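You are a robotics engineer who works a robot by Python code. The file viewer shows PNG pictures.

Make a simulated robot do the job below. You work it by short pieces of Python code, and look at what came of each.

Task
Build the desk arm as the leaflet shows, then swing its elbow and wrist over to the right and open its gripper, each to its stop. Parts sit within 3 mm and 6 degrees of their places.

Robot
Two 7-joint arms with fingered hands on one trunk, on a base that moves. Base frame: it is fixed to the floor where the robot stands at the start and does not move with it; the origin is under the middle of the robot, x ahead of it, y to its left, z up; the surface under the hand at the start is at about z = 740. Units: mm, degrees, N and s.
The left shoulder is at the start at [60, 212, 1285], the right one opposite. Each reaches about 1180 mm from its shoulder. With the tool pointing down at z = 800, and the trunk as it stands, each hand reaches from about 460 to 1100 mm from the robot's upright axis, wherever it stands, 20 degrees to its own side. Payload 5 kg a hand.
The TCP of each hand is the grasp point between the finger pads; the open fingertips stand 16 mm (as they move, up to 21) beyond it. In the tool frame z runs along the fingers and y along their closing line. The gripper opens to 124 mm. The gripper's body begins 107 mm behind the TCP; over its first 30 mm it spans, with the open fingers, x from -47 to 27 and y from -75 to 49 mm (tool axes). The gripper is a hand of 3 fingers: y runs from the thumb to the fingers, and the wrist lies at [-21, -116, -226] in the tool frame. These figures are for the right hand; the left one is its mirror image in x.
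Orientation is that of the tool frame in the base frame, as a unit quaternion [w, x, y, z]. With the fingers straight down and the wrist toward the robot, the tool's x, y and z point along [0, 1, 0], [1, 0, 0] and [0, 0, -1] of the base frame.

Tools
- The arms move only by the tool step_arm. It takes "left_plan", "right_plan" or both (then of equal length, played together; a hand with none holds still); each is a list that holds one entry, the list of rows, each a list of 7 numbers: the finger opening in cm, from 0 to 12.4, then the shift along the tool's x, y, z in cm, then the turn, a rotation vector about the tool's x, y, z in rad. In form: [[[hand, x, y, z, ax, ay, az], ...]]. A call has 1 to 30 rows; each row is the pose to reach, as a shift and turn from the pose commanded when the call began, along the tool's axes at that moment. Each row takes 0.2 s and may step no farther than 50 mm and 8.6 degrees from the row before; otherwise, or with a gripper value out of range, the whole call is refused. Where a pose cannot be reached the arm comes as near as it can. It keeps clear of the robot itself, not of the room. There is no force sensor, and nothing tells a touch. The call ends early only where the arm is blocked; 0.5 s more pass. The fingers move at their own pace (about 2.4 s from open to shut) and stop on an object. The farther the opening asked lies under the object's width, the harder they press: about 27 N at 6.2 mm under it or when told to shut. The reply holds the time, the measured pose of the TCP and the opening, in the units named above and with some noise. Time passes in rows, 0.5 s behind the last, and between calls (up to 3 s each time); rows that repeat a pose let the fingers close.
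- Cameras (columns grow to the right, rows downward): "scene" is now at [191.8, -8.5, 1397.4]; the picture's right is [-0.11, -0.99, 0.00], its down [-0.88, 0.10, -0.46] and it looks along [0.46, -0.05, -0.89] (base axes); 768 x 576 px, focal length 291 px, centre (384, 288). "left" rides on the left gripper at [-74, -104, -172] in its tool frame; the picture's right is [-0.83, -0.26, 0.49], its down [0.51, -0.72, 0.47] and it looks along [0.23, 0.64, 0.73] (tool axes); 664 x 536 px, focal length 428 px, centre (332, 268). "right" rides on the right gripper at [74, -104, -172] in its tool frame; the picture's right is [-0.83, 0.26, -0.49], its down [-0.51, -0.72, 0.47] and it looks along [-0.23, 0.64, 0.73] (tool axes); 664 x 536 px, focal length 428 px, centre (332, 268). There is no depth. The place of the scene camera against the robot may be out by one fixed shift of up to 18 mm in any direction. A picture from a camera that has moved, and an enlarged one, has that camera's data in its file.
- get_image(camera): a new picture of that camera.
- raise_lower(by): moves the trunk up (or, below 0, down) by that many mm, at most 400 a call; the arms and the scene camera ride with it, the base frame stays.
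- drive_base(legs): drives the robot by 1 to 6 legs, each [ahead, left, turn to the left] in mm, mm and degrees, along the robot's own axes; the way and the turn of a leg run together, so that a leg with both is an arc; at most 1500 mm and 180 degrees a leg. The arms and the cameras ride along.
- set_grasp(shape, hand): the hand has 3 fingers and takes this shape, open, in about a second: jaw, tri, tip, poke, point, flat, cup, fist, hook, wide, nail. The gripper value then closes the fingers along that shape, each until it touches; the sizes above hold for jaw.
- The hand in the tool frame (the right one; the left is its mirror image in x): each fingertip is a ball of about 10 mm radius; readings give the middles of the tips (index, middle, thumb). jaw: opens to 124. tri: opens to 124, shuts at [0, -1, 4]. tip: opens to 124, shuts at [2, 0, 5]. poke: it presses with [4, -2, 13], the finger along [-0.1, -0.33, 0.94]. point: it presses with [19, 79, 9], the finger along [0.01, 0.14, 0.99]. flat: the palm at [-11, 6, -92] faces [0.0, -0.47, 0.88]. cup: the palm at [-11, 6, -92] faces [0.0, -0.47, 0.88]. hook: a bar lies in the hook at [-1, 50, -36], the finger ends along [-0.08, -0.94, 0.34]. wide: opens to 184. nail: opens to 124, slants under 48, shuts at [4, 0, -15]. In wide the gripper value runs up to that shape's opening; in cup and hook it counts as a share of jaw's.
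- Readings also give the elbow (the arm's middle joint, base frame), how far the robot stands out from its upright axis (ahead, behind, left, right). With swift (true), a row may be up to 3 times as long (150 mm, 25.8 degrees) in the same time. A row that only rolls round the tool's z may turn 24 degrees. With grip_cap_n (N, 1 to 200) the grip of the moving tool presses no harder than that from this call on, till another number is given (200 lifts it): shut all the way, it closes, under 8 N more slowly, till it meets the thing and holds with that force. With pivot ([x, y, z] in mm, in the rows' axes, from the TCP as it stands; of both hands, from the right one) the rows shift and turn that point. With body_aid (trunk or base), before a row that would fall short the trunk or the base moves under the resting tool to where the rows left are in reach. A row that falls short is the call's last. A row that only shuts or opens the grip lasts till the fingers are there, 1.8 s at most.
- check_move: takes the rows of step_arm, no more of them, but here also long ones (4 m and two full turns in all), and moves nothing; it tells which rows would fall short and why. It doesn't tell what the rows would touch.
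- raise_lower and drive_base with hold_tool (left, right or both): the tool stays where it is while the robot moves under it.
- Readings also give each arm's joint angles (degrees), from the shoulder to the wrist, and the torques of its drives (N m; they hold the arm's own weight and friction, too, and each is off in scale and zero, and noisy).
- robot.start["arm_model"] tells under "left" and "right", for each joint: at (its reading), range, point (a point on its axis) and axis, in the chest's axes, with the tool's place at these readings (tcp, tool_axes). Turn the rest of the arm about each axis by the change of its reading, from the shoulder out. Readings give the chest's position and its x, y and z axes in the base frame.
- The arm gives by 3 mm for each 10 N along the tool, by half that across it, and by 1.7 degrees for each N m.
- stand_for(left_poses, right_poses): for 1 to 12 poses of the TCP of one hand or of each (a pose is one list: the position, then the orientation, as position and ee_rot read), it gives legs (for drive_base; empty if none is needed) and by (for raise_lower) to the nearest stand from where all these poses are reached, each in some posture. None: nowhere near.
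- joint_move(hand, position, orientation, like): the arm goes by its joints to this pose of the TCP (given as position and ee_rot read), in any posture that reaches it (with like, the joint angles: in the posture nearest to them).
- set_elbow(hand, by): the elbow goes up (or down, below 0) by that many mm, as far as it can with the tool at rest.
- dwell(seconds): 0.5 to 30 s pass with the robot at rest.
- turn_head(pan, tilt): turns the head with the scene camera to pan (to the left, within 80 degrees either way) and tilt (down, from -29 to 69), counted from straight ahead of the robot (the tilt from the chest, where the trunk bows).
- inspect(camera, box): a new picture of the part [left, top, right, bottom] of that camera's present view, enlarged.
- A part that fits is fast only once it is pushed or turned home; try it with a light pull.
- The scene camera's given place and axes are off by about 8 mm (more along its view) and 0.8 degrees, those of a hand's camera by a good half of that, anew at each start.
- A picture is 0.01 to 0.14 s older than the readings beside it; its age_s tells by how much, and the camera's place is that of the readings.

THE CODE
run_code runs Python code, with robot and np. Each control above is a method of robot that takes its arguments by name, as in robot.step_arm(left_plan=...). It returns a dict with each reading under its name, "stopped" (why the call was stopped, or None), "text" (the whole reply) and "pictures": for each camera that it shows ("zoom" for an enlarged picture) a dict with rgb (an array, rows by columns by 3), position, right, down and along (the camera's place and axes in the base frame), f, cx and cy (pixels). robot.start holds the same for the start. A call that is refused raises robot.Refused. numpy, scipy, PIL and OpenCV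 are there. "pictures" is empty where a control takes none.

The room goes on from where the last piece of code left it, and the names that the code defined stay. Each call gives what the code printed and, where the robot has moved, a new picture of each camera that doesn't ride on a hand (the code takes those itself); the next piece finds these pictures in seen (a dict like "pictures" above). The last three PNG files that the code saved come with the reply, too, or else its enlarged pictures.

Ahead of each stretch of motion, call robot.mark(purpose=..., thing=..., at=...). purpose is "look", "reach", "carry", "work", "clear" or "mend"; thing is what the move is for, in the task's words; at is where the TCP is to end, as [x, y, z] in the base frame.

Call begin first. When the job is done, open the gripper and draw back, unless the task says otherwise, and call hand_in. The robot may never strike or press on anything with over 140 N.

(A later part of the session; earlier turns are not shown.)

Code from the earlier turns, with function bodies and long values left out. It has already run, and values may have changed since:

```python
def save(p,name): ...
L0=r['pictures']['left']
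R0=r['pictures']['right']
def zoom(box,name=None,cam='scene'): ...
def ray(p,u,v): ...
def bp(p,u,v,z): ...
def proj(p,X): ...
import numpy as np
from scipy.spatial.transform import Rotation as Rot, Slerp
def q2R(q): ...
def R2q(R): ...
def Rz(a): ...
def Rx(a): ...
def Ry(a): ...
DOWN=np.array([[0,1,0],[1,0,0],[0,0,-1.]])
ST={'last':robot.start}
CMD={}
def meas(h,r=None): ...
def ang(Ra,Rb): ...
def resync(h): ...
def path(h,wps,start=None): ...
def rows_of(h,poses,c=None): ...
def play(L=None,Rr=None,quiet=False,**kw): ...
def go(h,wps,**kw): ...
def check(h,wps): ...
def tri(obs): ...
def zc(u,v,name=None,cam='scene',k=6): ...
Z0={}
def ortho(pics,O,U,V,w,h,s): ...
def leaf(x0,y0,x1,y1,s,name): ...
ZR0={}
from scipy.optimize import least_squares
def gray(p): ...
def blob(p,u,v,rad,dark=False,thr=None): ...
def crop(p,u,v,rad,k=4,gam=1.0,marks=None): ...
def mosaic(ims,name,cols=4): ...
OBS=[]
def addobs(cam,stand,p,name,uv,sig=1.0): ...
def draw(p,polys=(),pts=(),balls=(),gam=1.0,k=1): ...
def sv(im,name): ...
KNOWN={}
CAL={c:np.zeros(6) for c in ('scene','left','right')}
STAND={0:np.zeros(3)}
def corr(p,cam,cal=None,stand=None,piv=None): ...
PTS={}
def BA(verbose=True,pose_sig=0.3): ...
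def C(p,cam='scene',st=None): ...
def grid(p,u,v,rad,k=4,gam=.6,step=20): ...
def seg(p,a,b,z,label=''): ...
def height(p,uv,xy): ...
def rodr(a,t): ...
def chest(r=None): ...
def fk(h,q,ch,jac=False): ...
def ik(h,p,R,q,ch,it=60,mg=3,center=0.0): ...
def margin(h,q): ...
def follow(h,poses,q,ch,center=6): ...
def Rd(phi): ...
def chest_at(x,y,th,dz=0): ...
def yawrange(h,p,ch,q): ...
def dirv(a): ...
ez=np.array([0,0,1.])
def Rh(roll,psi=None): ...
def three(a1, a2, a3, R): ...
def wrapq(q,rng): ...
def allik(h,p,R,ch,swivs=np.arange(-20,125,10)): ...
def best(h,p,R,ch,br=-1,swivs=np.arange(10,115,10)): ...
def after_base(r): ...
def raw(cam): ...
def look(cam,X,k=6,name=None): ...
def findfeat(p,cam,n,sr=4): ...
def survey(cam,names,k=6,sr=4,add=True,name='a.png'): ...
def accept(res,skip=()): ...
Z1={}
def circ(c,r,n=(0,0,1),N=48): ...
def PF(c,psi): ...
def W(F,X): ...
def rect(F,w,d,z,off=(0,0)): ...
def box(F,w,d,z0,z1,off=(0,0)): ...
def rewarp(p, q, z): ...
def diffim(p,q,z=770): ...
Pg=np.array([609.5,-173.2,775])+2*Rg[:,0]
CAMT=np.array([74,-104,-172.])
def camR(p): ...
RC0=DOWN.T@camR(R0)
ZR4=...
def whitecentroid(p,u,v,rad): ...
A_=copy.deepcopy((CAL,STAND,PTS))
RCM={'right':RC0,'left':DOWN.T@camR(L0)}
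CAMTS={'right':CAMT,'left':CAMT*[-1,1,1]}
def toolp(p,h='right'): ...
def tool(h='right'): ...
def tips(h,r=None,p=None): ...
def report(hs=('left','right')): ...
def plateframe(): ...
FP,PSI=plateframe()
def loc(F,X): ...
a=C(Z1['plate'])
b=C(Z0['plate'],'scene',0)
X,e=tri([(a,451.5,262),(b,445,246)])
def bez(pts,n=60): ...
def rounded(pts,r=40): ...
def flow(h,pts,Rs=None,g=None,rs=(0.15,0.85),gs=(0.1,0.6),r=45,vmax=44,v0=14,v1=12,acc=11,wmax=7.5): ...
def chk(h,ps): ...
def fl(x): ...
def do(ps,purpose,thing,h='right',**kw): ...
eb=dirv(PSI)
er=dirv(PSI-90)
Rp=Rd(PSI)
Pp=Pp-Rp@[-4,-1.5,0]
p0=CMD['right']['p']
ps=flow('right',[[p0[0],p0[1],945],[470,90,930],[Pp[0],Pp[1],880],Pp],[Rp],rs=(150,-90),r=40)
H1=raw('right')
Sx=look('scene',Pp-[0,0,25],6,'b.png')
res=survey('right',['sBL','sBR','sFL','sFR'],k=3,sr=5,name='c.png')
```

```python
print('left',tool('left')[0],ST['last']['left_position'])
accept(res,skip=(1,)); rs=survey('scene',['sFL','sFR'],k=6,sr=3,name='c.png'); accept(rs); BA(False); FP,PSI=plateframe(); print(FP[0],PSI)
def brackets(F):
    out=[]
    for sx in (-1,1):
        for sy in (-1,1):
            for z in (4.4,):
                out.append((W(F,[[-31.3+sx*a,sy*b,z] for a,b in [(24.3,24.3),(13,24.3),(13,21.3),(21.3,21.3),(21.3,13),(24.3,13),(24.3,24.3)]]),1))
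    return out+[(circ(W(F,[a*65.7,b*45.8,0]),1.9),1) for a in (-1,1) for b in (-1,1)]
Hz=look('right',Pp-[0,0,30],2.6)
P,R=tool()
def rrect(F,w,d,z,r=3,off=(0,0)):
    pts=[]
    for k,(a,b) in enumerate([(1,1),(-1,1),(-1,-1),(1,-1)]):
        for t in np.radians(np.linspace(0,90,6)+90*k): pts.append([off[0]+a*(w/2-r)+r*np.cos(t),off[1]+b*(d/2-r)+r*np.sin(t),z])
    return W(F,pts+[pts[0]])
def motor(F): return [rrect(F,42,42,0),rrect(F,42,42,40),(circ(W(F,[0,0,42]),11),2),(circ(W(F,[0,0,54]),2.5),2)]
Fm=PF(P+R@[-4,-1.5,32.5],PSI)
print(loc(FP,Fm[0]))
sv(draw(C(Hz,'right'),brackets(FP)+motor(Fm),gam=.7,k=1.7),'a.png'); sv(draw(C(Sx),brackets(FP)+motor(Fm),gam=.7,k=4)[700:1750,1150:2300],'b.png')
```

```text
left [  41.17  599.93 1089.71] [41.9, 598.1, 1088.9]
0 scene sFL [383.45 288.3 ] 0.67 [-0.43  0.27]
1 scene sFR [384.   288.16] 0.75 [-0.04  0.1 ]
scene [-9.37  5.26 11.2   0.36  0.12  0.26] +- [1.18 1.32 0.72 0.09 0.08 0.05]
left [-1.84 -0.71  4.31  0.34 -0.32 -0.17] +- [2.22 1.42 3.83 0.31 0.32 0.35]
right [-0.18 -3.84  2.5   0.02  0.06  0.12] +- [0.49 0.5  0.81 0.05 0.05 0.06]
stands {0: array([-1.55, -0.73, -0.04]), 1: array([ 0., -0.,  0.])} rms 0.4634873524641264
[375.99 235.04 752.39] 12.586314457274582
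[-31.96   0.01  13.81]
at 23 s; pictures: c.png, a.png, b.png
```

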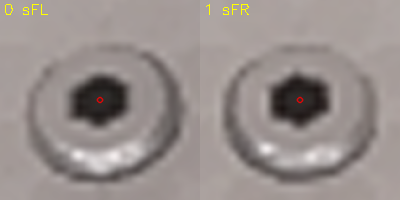

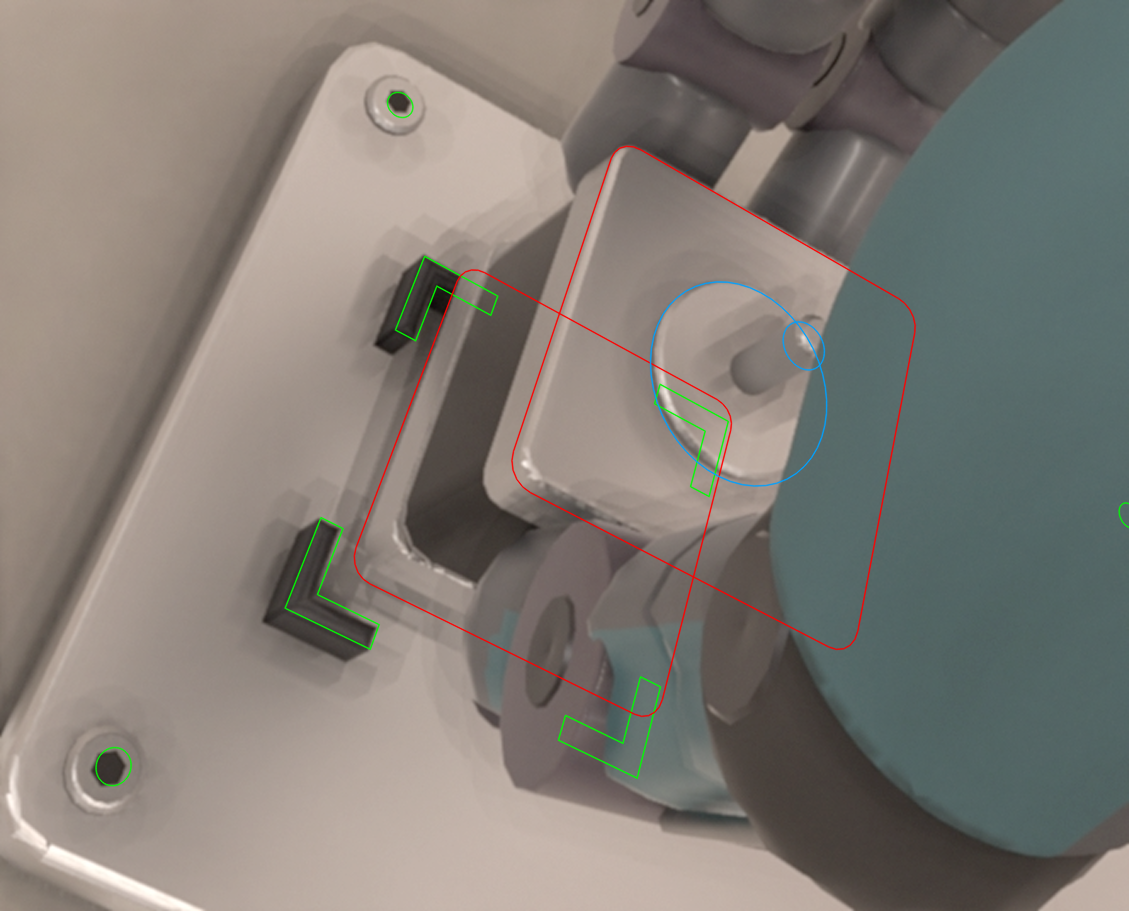

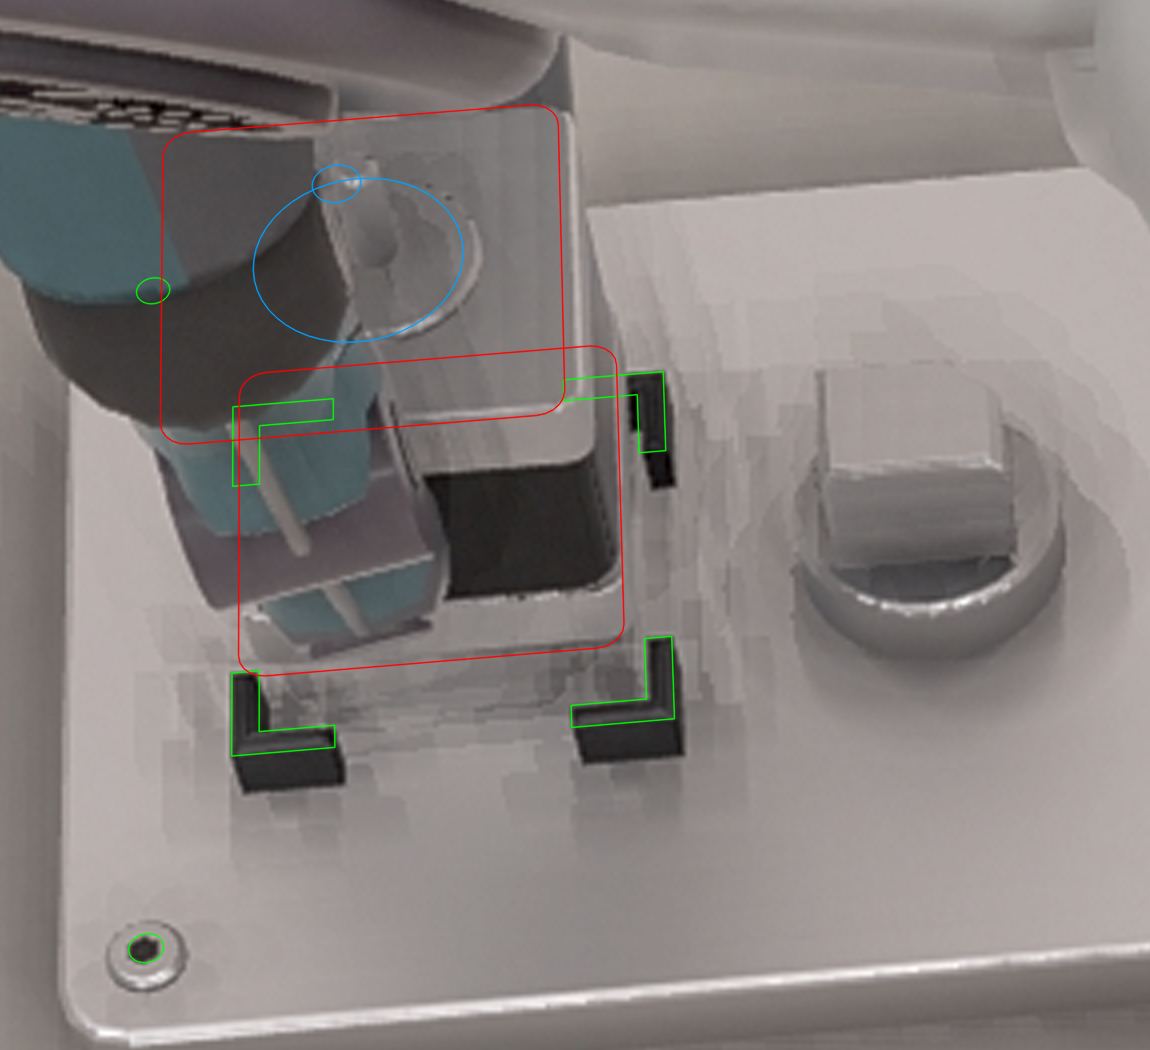

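```python
def dcurve(p,curve,uv):
    q=proj(p,curve); a,b=q[:-1],q[1:]; d=b-a; t=np.clip(((uv-a)*d).sum(1)/((d*d).sum(1)+1e-9),0,1); e=uv-(a+t[:,None]*d); i=np.argmin((e*e).sum(1))
    return np.sign(d[i,0]*e[i,1]-d[i,1]*e[i,0])*np.hypot(*e[i])
def fit(F0,obs,par0=(),psig=(),sig=(5,5,5,1,1,3),ref=None,verbose=True):
    """obs: (pic, f(F,par)->curve or point, [uv...]); pose change in F0's axes"""
    def mk(x): return (F0[0]+F0[1]@x[:3],F0[1]@Rot.from_rotvec(np.radians(x[3:6])).as_matrix())
    def res(x):
        F=mk(x); par=x[6:]; r=[]
        for p,f,uvs in obs:
            c=np.array(f(F,par)); s=p['f']/np.linalg.norm(F[0]-p['position'])*0.25
            for uv in uvs:
                uv=np.array(uv,float); r+= list((proj(p,c)-uv)/s) if c.ndim==1 else [dcurve(p,c,uv)/s]
        return np.r_[r,x[:6]/np.array(sig),(par-np.array(par0))/np.array(psig)]
    s=least_squares(res,np.r_[np.zeros(6),par0],loss='soft_l1',diff_step=None); F=mk(s.x); sd=np.sqrt(np.diag(np.linalg.inv(s.jac.T@s.jac)))
    if verbose:
        ref=ref or FP
        print('pos',F[0],'loc',loc(ref,F[0]),'rot',np.degrees(Rot.from_matrix(ref[1].T@F[1]).as_rotvec()),'par',s.x[6:],'sd',sd); print('res mm',s.fun[:len(s.fun)-len(s.x)]*.25)
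    return F,s.x[6:]
def K(pts,k,off=(0,0)): return [((u+off[0])/k,(v+off[1])/k) for u,v in pts]
a=C(Hz,'right'); b=C(Sx); o=(1150,700)
obs=[(a,lambda F,q:rrect(F,q[1],q[1],q[0]),K([(660,160),(740,207),(830,258),(587,230),(545,370)],1.7)),
(a,lambda F,q:circ(W(F,[0,0,q[0]+2]),q[2]),K([(657,370),(680,300),(720,281),(690,460),(750,482)],1.7)),
(a,lambda F,q:rrect(F,q[1],q[1],0),K([(372,550),(440,603)],1.7)),
(b,lambda F,q:circ(W(F,[0,0,q[0]+2]),q[2]),K([(481,260),(385,335),(440,315),(455,200)],4,o)),
(b,lambda F,q:rrect(F,q[1],q[1],q[0]),K([(578,250),(582,380),(470,417)],4,o)),
(b,lambda F,q:rrect(F,q[1],q[1],0),K([(500,650),(300,664),(631,610)],4,o))]
Fm,q=fit(Fm,obs,(39,42,11),(2,.4,.4))
```

```text
pos [370.57 265.15 766.07] loc [-30.56   1.27  13.68] rot [-0.66 -0.01  0.1 ] par [38.11 42.04 11.01] sd [0.47 0.51 0.73 0.63 0.63 0.7  0.55 0.26 0.11]
res mm [ 0.03 -0.08  0.    0.7   0.28 -0.08 -0.17 -0.02  1.21  0.13 -0.34 -0.34  0.24 -0.46 -0.26  0.04  0.07  0.14 -0.24  0.42  0.07 -0.65]
at 23 s; pictures: none, as the robot has not moved
```

```python
p0=CMD['right']['p']; d=FP[1]@[-0.7,-1.1,0]
ps=path('right',[dict(p=p0+d+[0,0,-6],n=2),dict(p=p0+d+[0,0,-17.5],v=4)])
do(ps,'carry','motor')
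def views(X,model,kh=2.6,ks=6,w=150,gam=.7,names=('a.png','b.png')):
    global Hz,Sx
    Hz=look('right',X,kh); Sx=look('scene',X,ks)
    sv(draw(C(Hz,'right'),model,gam=gam,k=1.5),names[0]); u,v=(proj(C(Sx),np.array(X,float))*3).astype(int)
    sv(draw(C(Sx),model,gam=gam,k=3)[max(v-3*w,0):v+3*w,max(u-3*w,0):u+3*w],names[1]); print('scene crop offset',max(u-3*w,0),max(v-3*w,0))
def motor(F): return [rrect(F,42,42,0),rrect(F,42,42,38),(circ(W(F,[0,0,40]),11),2),(circ(W(F,[0,0,52]),2.5),2)]
FM=PF(W(FP,[-31.3,0,-2.7]),PSI)
views(FM[0]+[0,0,15],brackets(FP)+motor(FM))
```

```text
every row is in reach
right tcp [367.54 272.28 785.55] err [-1.27  3.26  2.05] (read [-1.41  1.79  1.3 ] ) aerr [0.14 0.21 0.1 ] w 36.2 q [ 78.  20. -82.  99.  21. -83.  79.]
scene crop offset 702 413
at 24 s; pictures: scene, a.png, b.png
```

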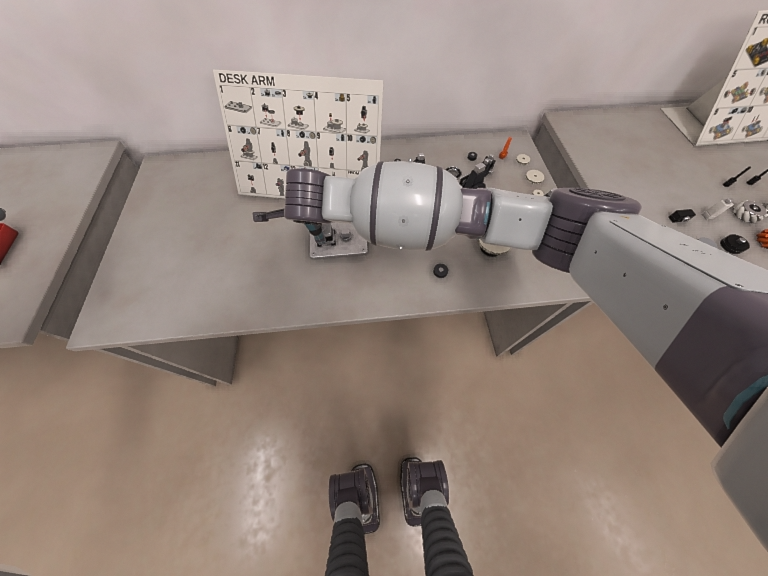

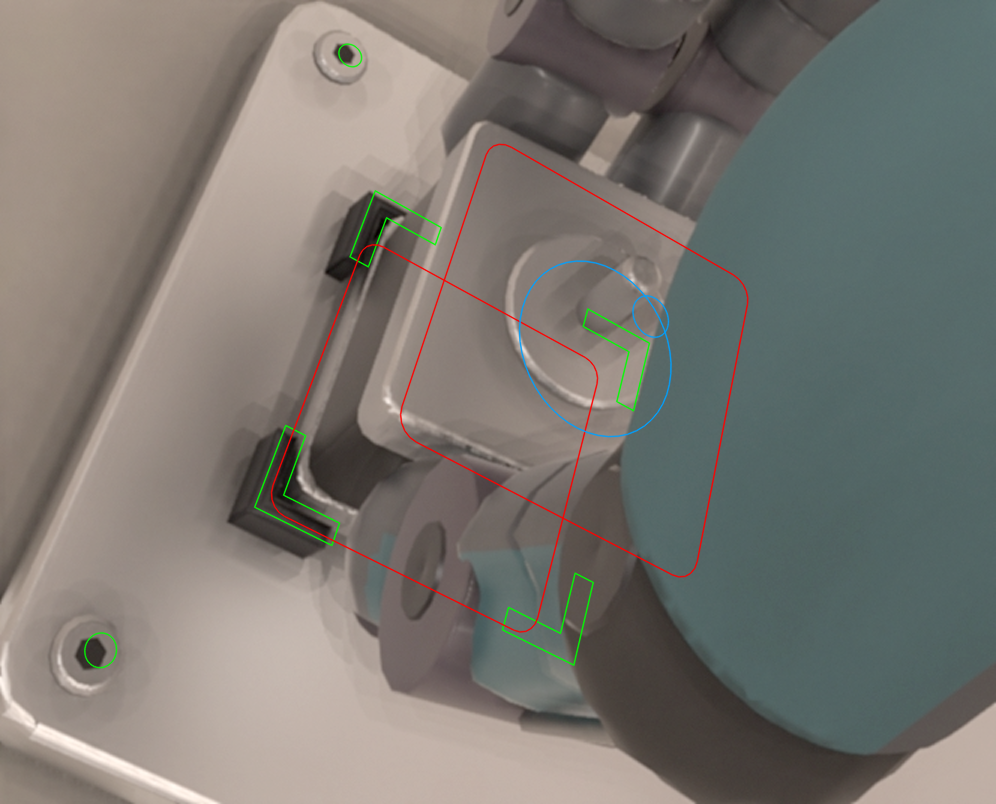

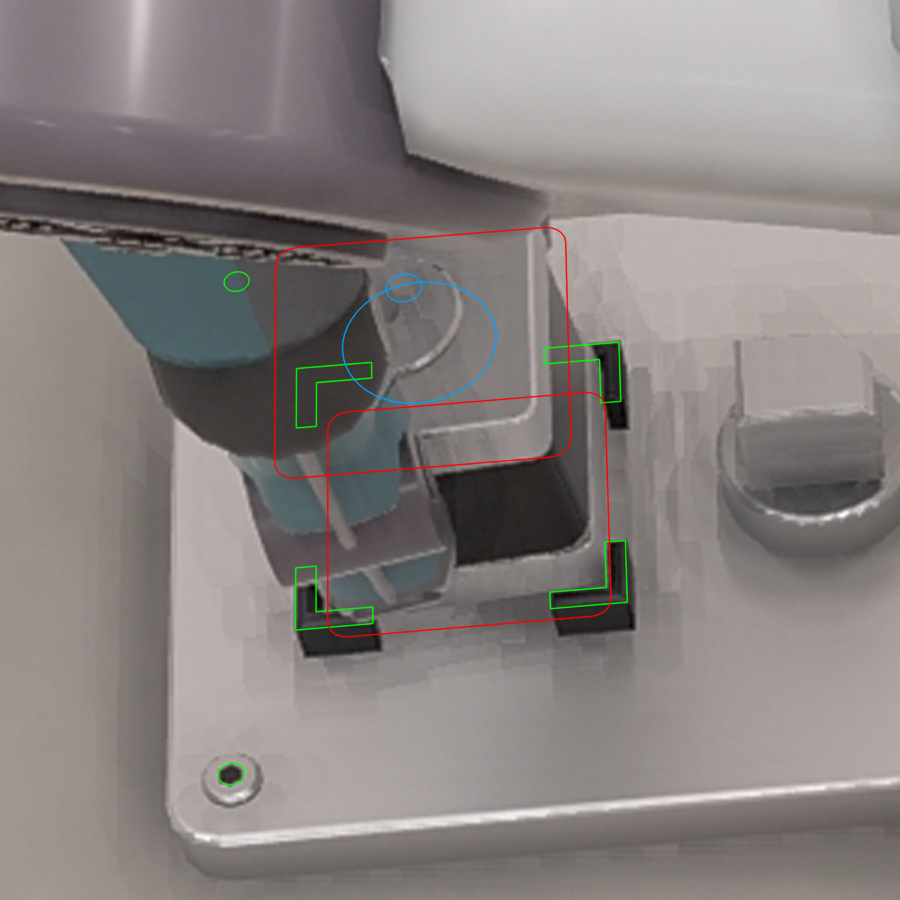

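```python
def alignfix(q,pairs,sig=1.2,rs=0.1):
    def mk(x):
        z=dict(q); Q=Rot.from_rotvec(np.radians(x[3:])).as_matrix(); z.update(position=q['position']+x[:3],right=Q@q['right'],down=Q@q['down'],along=Q@q['along']); return z
    def res(x):
        z=mk(x); r=[]
        for X,uv in pairs:
            X=np.array(X,float); s=q['f']/np.linalg.norm((X if X.ndim==1 else X[0])-q['position'])*.15
            r+=list((proj(z,X)-np.array(uv))/s) if X.ndim==1 else [dcurve(z,X,np.array(u,float))/s for u in uv]
        return np.r_[r,x[:3]/sig,x[3:]/rs]
    s=least_squares(res,np.zeros(6),loss='soft_l1'); print('cam shift',s.x,'res',s.fun[:-6]*.15); return mk(s.x)
def screws(p,cam,names):
    out=[]
    for n in names:
        f=findfeat(p,cam,n,3)
        if f is not None and 0.4<f[1]<1.1: out.append((PTS[n],f[0]))
        else: print('miss',n,f)
    return out
a=alignfix(C(Hz,'right'),screws(Hz,'right',['sBL','sFL'])); b=alignfix(C(Sx),screws(Sx,'scene',['sFL','sFR']),.3,.03)
o=(702,413)
obs=[(a,lambda F,q:rrect(F,42,42,38),K([(500,124),(580,163),(680,212),(455,190),(395,360)],1.5)),
(a,lambda F,q:circ(W(F,[0,0,40]),11),K([(505,300),(530,250),(575,235),(540,378),(600,409)],1.5)),
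(a,lambda F,q:W(F,[0,0,52]),K([(641,272)],1.5)),
(a,lambda F,q:rrect(F,42,42,7),K([(302,465),(340,350),(330,507),(385,230)],1.5)),
(b,lambda F,q:circ(W(F,[0,0,40]),11),K([(464,305),(400,373),(440,352)],3,o)),
(b,lambda F,q:rrect(F,42,42,38),K([(537,260),(537,390),(440,434),(500,426)],3,o)),
(b,lambda F,q:rrect(F,42,42,7),K([(480,568),(560,557),(597,500)],3,o))]
Fm,q=fit(FM,obs,sig=(5,5,5,8,8,3))
print(loc(FP,rect(Fm,42,42,0)))
sv(draw(a,brackets(FP)+motor(Fm),gam=.7,k=1.5),'a.png'); sv(draw(b,brackets(FP)+motor(Fm),gam=.7,k=3)[413:1313,702:1602],'b.png')
```

```text
cam shift [ 0.63 -0.48  0.02 -0.01 -0.02 -0.02] res [ 0.02  0.02 -0.01 -0.02]
cam shift [-0.05  0.02  0.    0.    0.01 -0.  ] res [-0.04 -0.03  0.03  0.04]
pos [369.15 265.07 755.64] loc [-30.8   -0.13   3.25] rot [-0.69 -5.86  0.2 ] par [] sd [0.25 0.31 0.33 0.45 0.34 0.38]
res mm [-0.03  0.05  0.11 -0.39  0.01  1.16  0.1  -0.58  0.4   0.01 -0.27  1.12 -0.19  0.28  0.1   0.07 -0.05 -0.31 -0.54  0.39 -0.1   0.08  0.26 -0.12  0.05  0.63]
[[-51.63 -21.22   1.37]
 [ -9.85 -21.05   5.65]
 [ -9.97  20.95   5.14]
 [-51.75  20.78   0.85]
 [-51.63 -21.22   1.37]]
at 24 s; pictures: a.png, b.png
```

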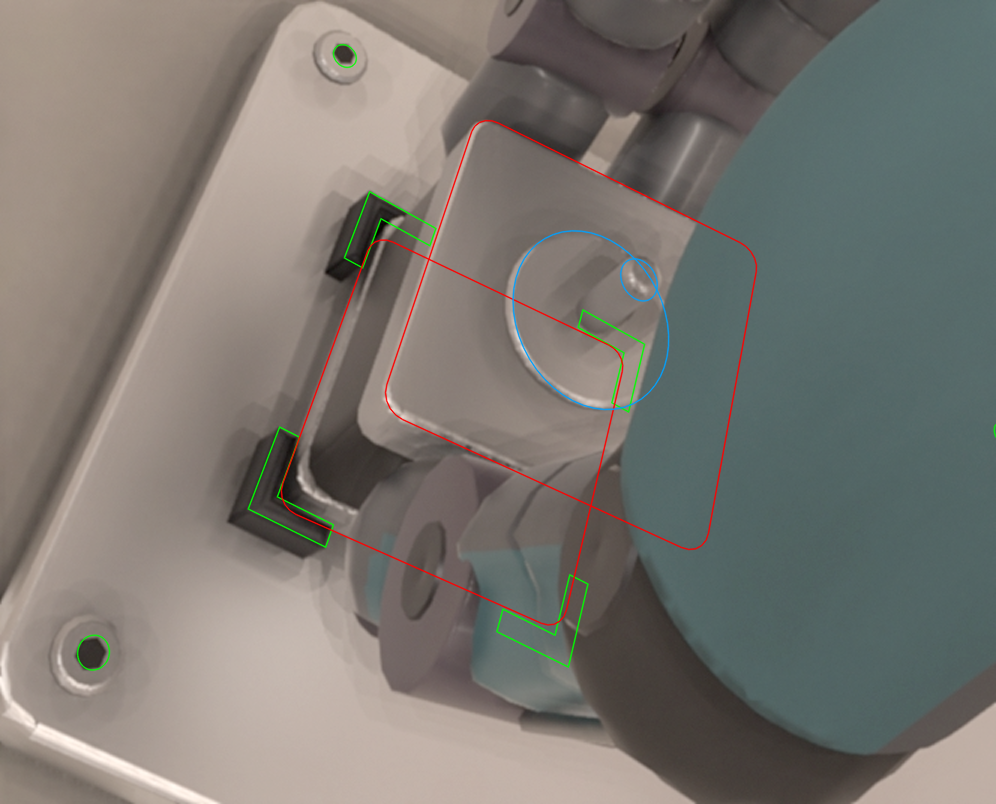

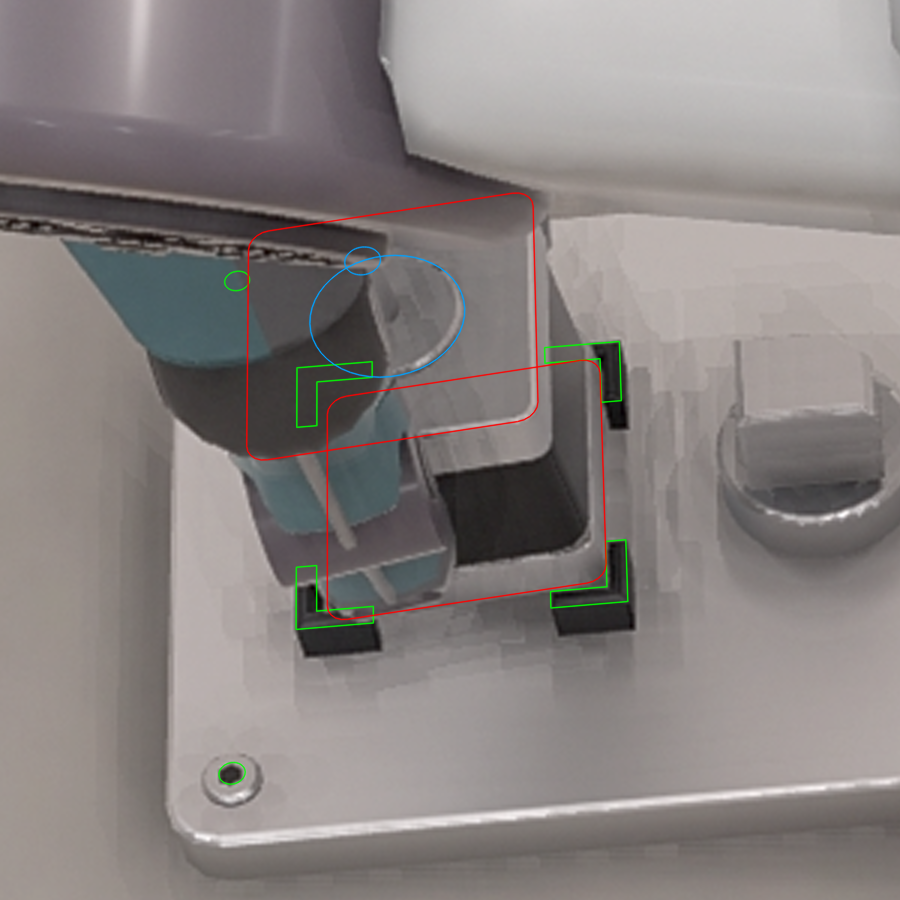

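```python
print(ST['last']['right_fingertips'])
def about(p,R,piv,rotvec_deg):
    Q=Rot.from_rotvec(np.radians(rotvec_deg)).as_matrix(); return np.array(piv)+Q@(p-np.array(piv)),Q@R
c=CMD['right']; p1=c['p']+[0,0,7]-er*0.6
p2,R2_=about(p1,c['R'],Fm[0]+[0,0,3],eb*4.0)
ps=path('right',[dict(p=p1,n=1),dict(p=p2-er*1.2,R=R2_,n=2)])
do(ps,'mend','motor'); print(ST['last']['right_fingertips'])
def views(X,model,kh=2.6,ks=6,w=150,gam=.7,hs=(),ss=(),k=1.5):
    global Hz,Sx,a,b,o
    Hz=look('right',X,kh); Sx=look('scene',X,ks); a=C(Hz,'right'); b=C(Sx)
    if hs: a=alignfix(a,screws(Hz,'right',hs))
    if ss: b=alignfix(b,screws(Sx,'scene',ss),.3,.03)
    u,v=(proj(b,np.array(X,float))*3).astype(int); o=(max(u-3*w,0),max(v-3*w,0)); ST['view']=(w,gam,k); redraw(model)
def redraw(model):
    w,gam,k=ST['view']; sv(draw(a,model,gam=gam,k=k),'a.png'); sv(draw(b,model,gam=gam,k=3)[o[1]:o[1]+6*w,o[0]:o[0]+6*w],'b.png')
Fg=PF(W(FP,[-31.3,0,7]),PSI)
views(FM[0]+[0,0,15],brackets(FP)+motor(Fg),hs=['sBL','sFL'],ss=['sFL','sFR'])
```

```text
[[8.1, 25.7, 5.0], [-15.8, 26.7, 3.9], [0.2, -29.3, 3.2]]
every row is in reach
right tcp [368.2  269.28 788.34] err [-0.7   0.69 -2.4 ] (read [-0.2  -0.19 -1.04] ) aerr [-0.   -0.09 -0.03] w 35.8 q [ 77.  21. -80. 100.  21. -80.  80.]
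[[8.1, 25.7, 5.0], [-15.6, 26.9, 4.2], [0.2, -29.3, 3.2]]
cam shift [ 0.54 -0.78  1.11 -0.02 -0.03  0.02] res [-0.01 -0.04  0.03  0.03]
cam shift [ 0.   -0.05 -0.   -0.    0.   -0.01] res [-0.01 -0.04  0.02  0.04]
at 25 s; pictures: scene, a.png, b.png
```

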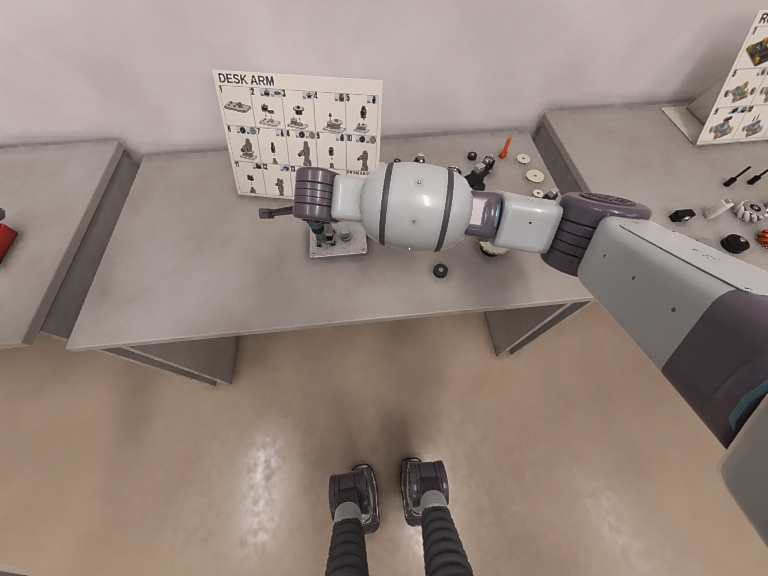

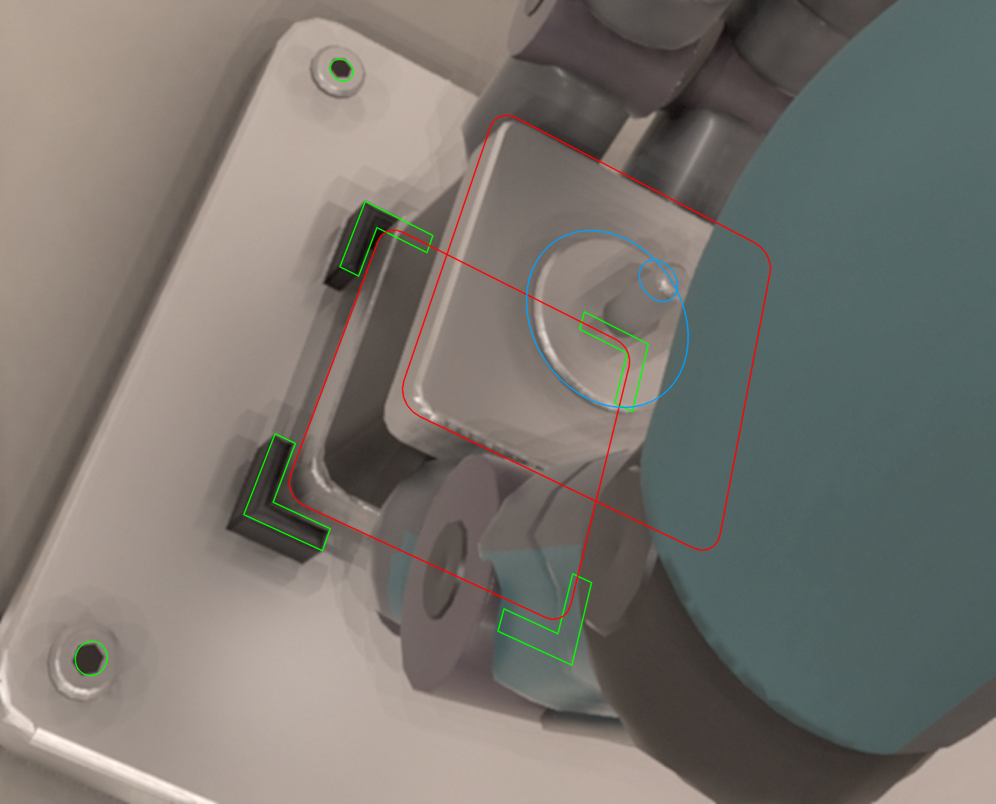

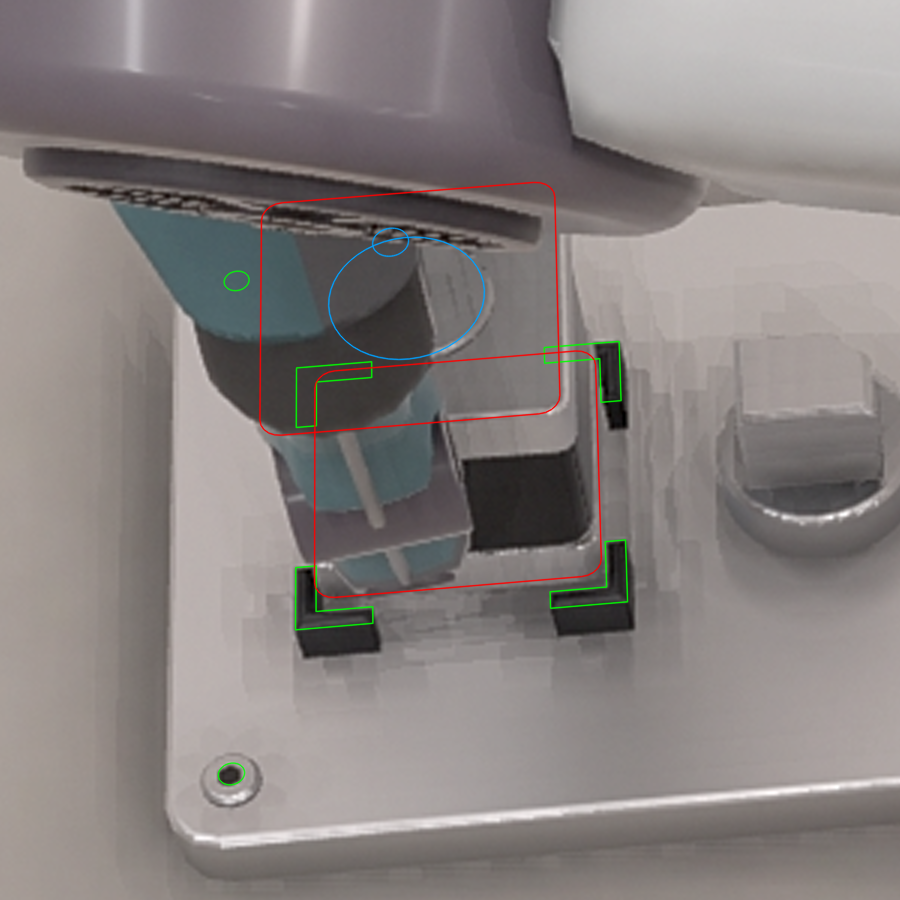

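```python
obs=[(a,lambda F,q:rrect(F,42,42,38),K([(520,124),(600,164),(700,217),(468,220),(416,370)],1.5)),
(a,lambda F,q:circ(W(F,[0,0,40]),11),K([(533,305),(600,238),(565,381),(620,412)],1.5)),
(a,lambda F,q:rrect(F,42,42,7),K([(311,470),(343,360),(345,504)],1.5)),
(b,lambda F,q:circ(W(F,[0,0,40]),11),K([(493,305),(470,340),(440,356)],3,o)),
(b,lambda F,q:rrect(F,42,42,38),K([(568,280),(571,380),(470,418),(530,413)],3,o)),
(b,lambda F,q:rrect(F,42,42,7),K([(500,551),(570,544),(598,480)],3,o))]
Fm,q=fit(Fg,obs,sig=(5,5,5,3,3,3)); print(loc(FP,rect(Fm,42,42,0)))
```

```text
pos [369.31 265.43 758.5 ] loc [-31.11   0.1    6.12] rot [-0.43  1.47  1.26] par [] sd [0.33 0.36 0.4  0.64 0.48 0.65]
res mm [-0.17  0.04 -0.09 -0.15  0.65 -0.02 -0.43  0.01  0.26  0.2   0.8   0.01  0.07  0.11  0.08  0.3  -0.07 -0.4  -0.4  -0.77 -0.93  0.07]
[[-51.63 -21.35   6.81]
 [ -9.66 -20.43   5.73]
 [-10.59  21.56   5.43]
 [-52.56  20.64   6.51]
 [-51.63 -21.35   6.81]]
at 25 s; pictures: none, as the robot has not moved
```

```python
c=CMD['right']; p1,R1_=about(c['p'],c['R'],Fm[0],ez*-0.7); p1=p1-er*0.6
p2,R2_=about(p1,R1_,Fm[0],eb*-1.2)
ps=path('right',[dict(p=p1+[0,0,-2],R=R1_,n=1),dict(p=p1+[0,0,-5],n=2),dict(p=p2+[0,0,-10.5]+er*.3,R=R2_,n=3)])
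do(ps,'carry','motor')
views(FM[0]+[0,0,15],brackets(FP)+motor(FM),hs=['sBL','sFL'],ss=['sFL','sFR'])
```

```text
every row is in reach
right tcp [367.11 270.56 782.7 ] err [-1.61  1.02  2.55] (read [-0.63  0.65  2.55] ) aerr [0.29 0.25 0.02] w 36.0 q [ 77.  21. -81.  99.  21. -80.  81.]
cam shift [ 1.54 -0.37  0.04 -0.01 -0.02 -0.02] res [ 0.02  0.02 -0.01 -0.02]
cam shift [ 0.01  0.02 -0.01  0.    0.   -0.  ] res [ 0.02 -0.04 -0.03  0.04]
at 26 s; pictures: scene, a.png, b.png
```

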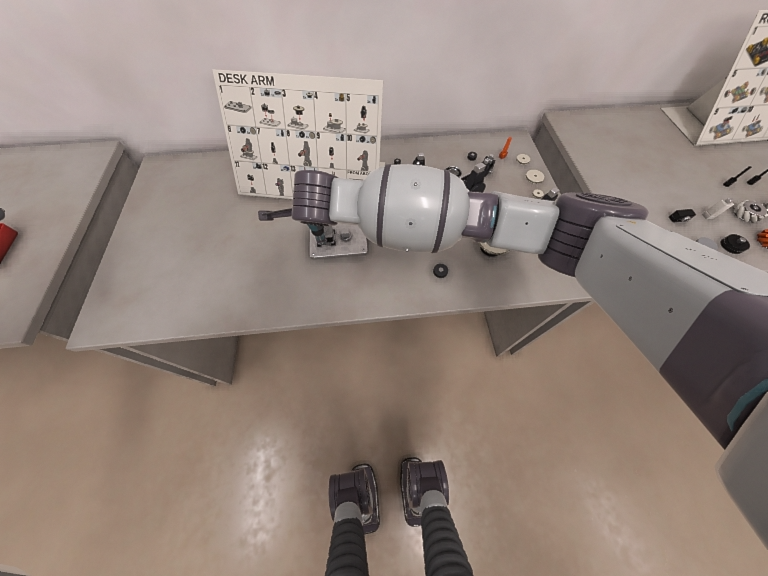

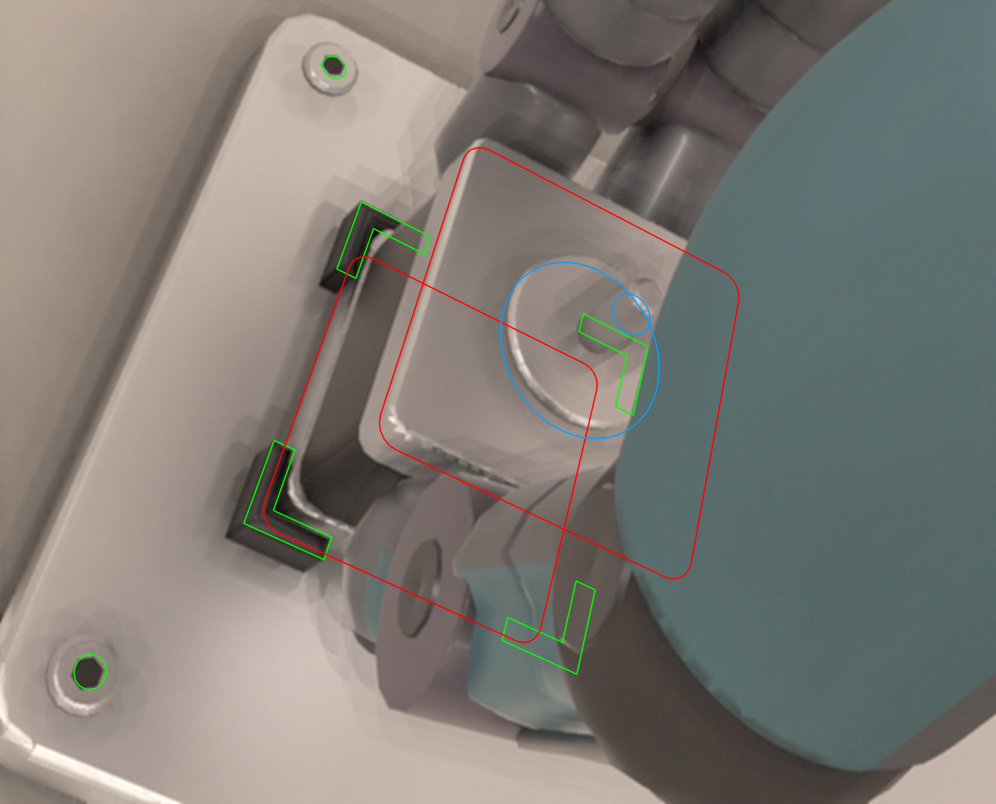

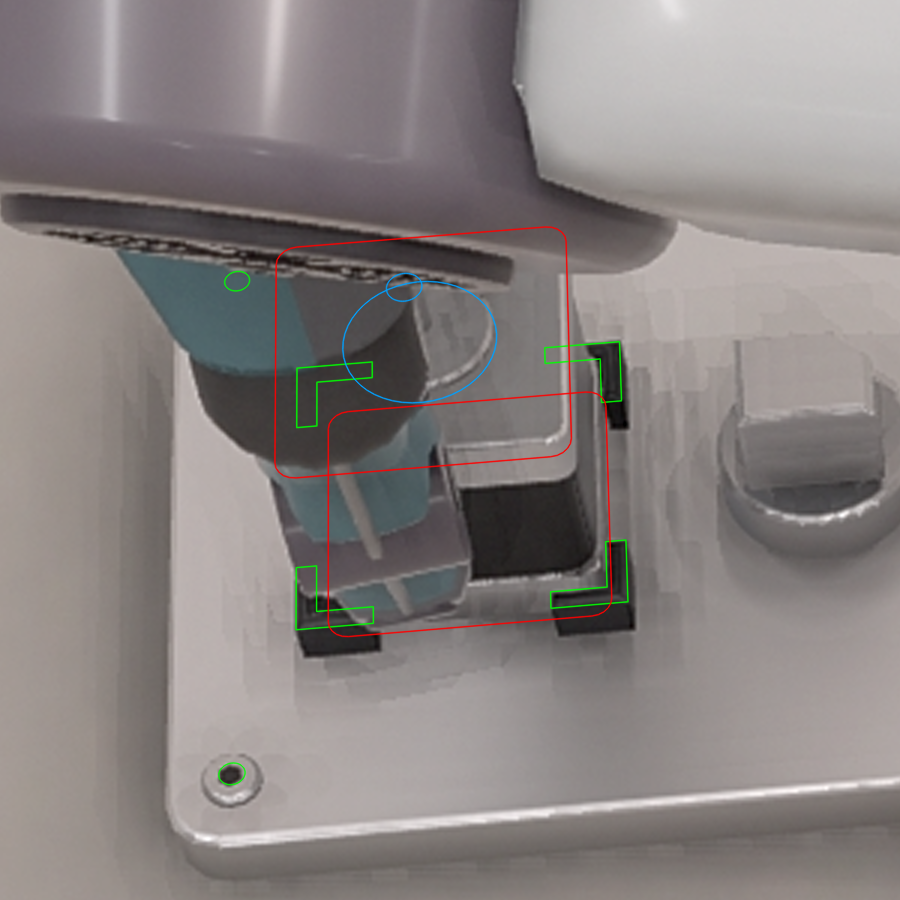

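```python
c=CMD['right']
ps=path('right',[dict(p=c['p']+[0,0,-7],n=3),dict(n=1)])
do(ps,'work','motor')
views(FM[0]+[0,0,15],brackets(FP)+motor(FM),hs=['sBL','sFL'],ss=['sFL','sFR'])
```

```text
every row is in reach
right tcp [367.87 270.34 780.63] err [-0.86  0.8   7.48] (read [0.27 0.75 6.15] ) aerr [-0.04 -0.09  0.01] w 36.6 q [ 77.  20. -81.  99.  20. -80.  81.]
cam shift [ 1.05  0.3  -0.28  0.01 -0.01 -0.01] res [ 0.    0.02 -0.   -0.03]
cam shift [ 0.   -0.05 -0.01 -0.    0.   -0.01] res [ 0.   -0.03  0.01  0.04]
at 27 s; pictures: scene, a.png, b.png
```

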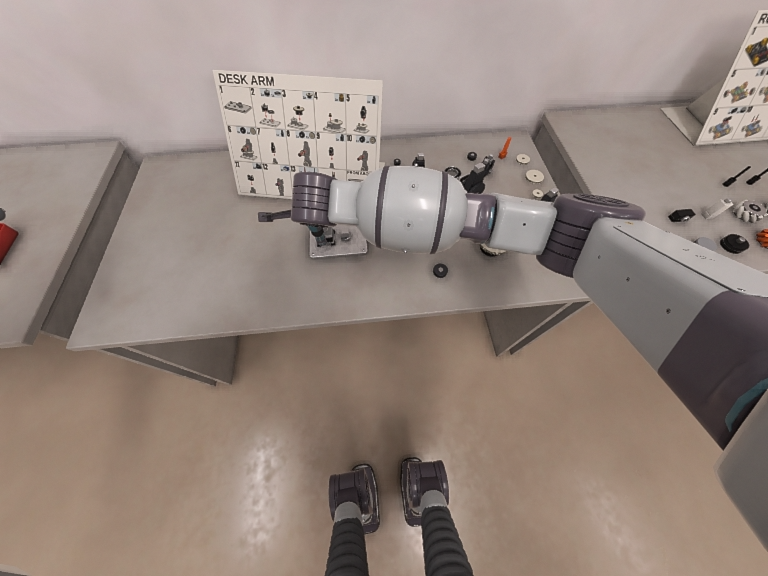

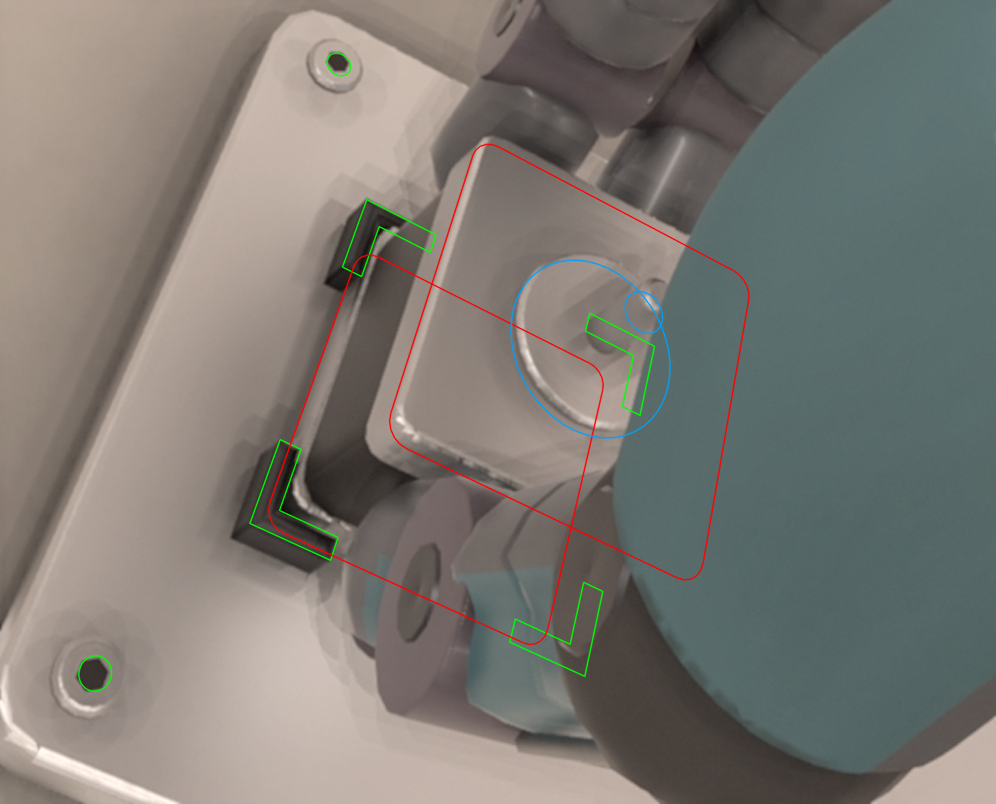

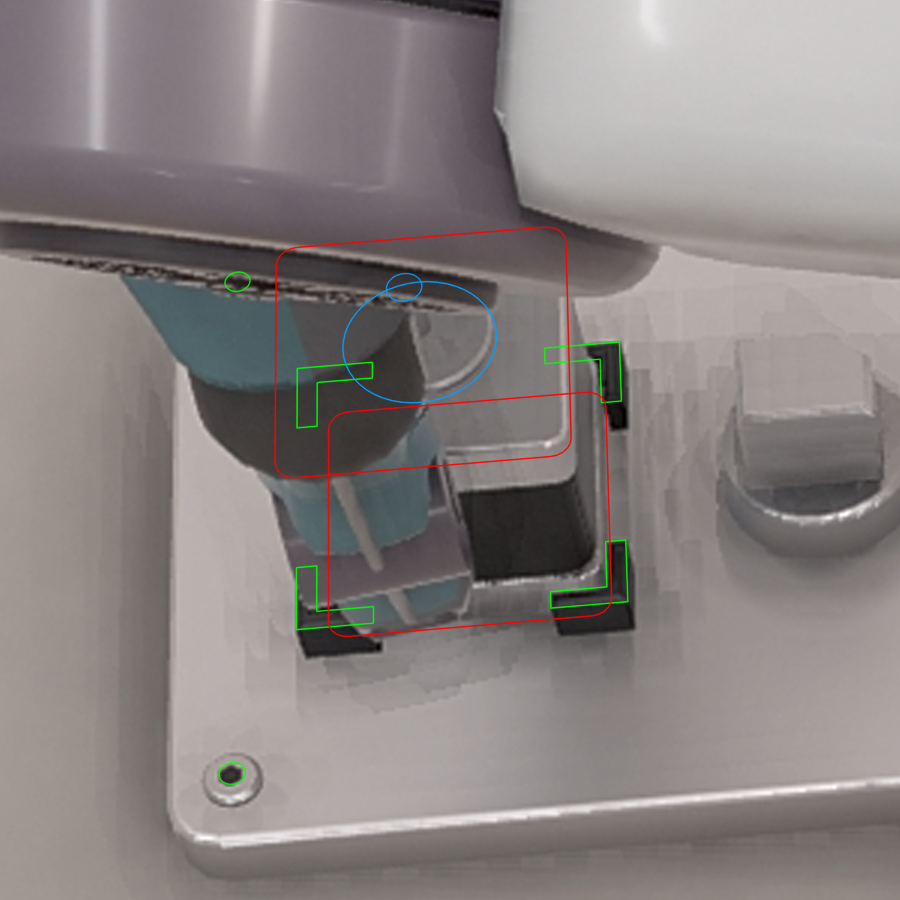

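```python
c=CMD['right']; Sprev=Sx
do(path('right',[dict(p=c['p']+[0,0,12.5],n=3)]),'work','motor')
def motor(F): return [rrect(F,42,42,0),rrect(F,42,42,40),(circ(W(F,[0,0,42]),11),2),(circ(W(F,[0,0,55]),2.5),2)]
views(FM[0]+[0,0,15],brackets(FP)+motor(FM),hs=['sBL','sFL'],ss=['sFL','sFR'])
```

```text
every row is in reach
right tcp [366.68 270.51 785.85] err [-2.05  0.96  0.2 ] (read [ 0.87 -0.25 -0.55] ) aerr [-0.23  0.17  0.04] w 34.3 q [ 77.  21. -81. 100.  21. -81.  81.]
cam shift [ 2.07 -0.57 -0.39 -0.01 -0.02 -0.03] res [ 0.02  0.04 -0.01 -0.04]
cam shift [-0.01 -0.04 -0.04 -0.    0.   -0.01] res [ 0.03 -0.03 -0.02  0.04]
at 28 s; pictures: scene, a.png, b.png
```

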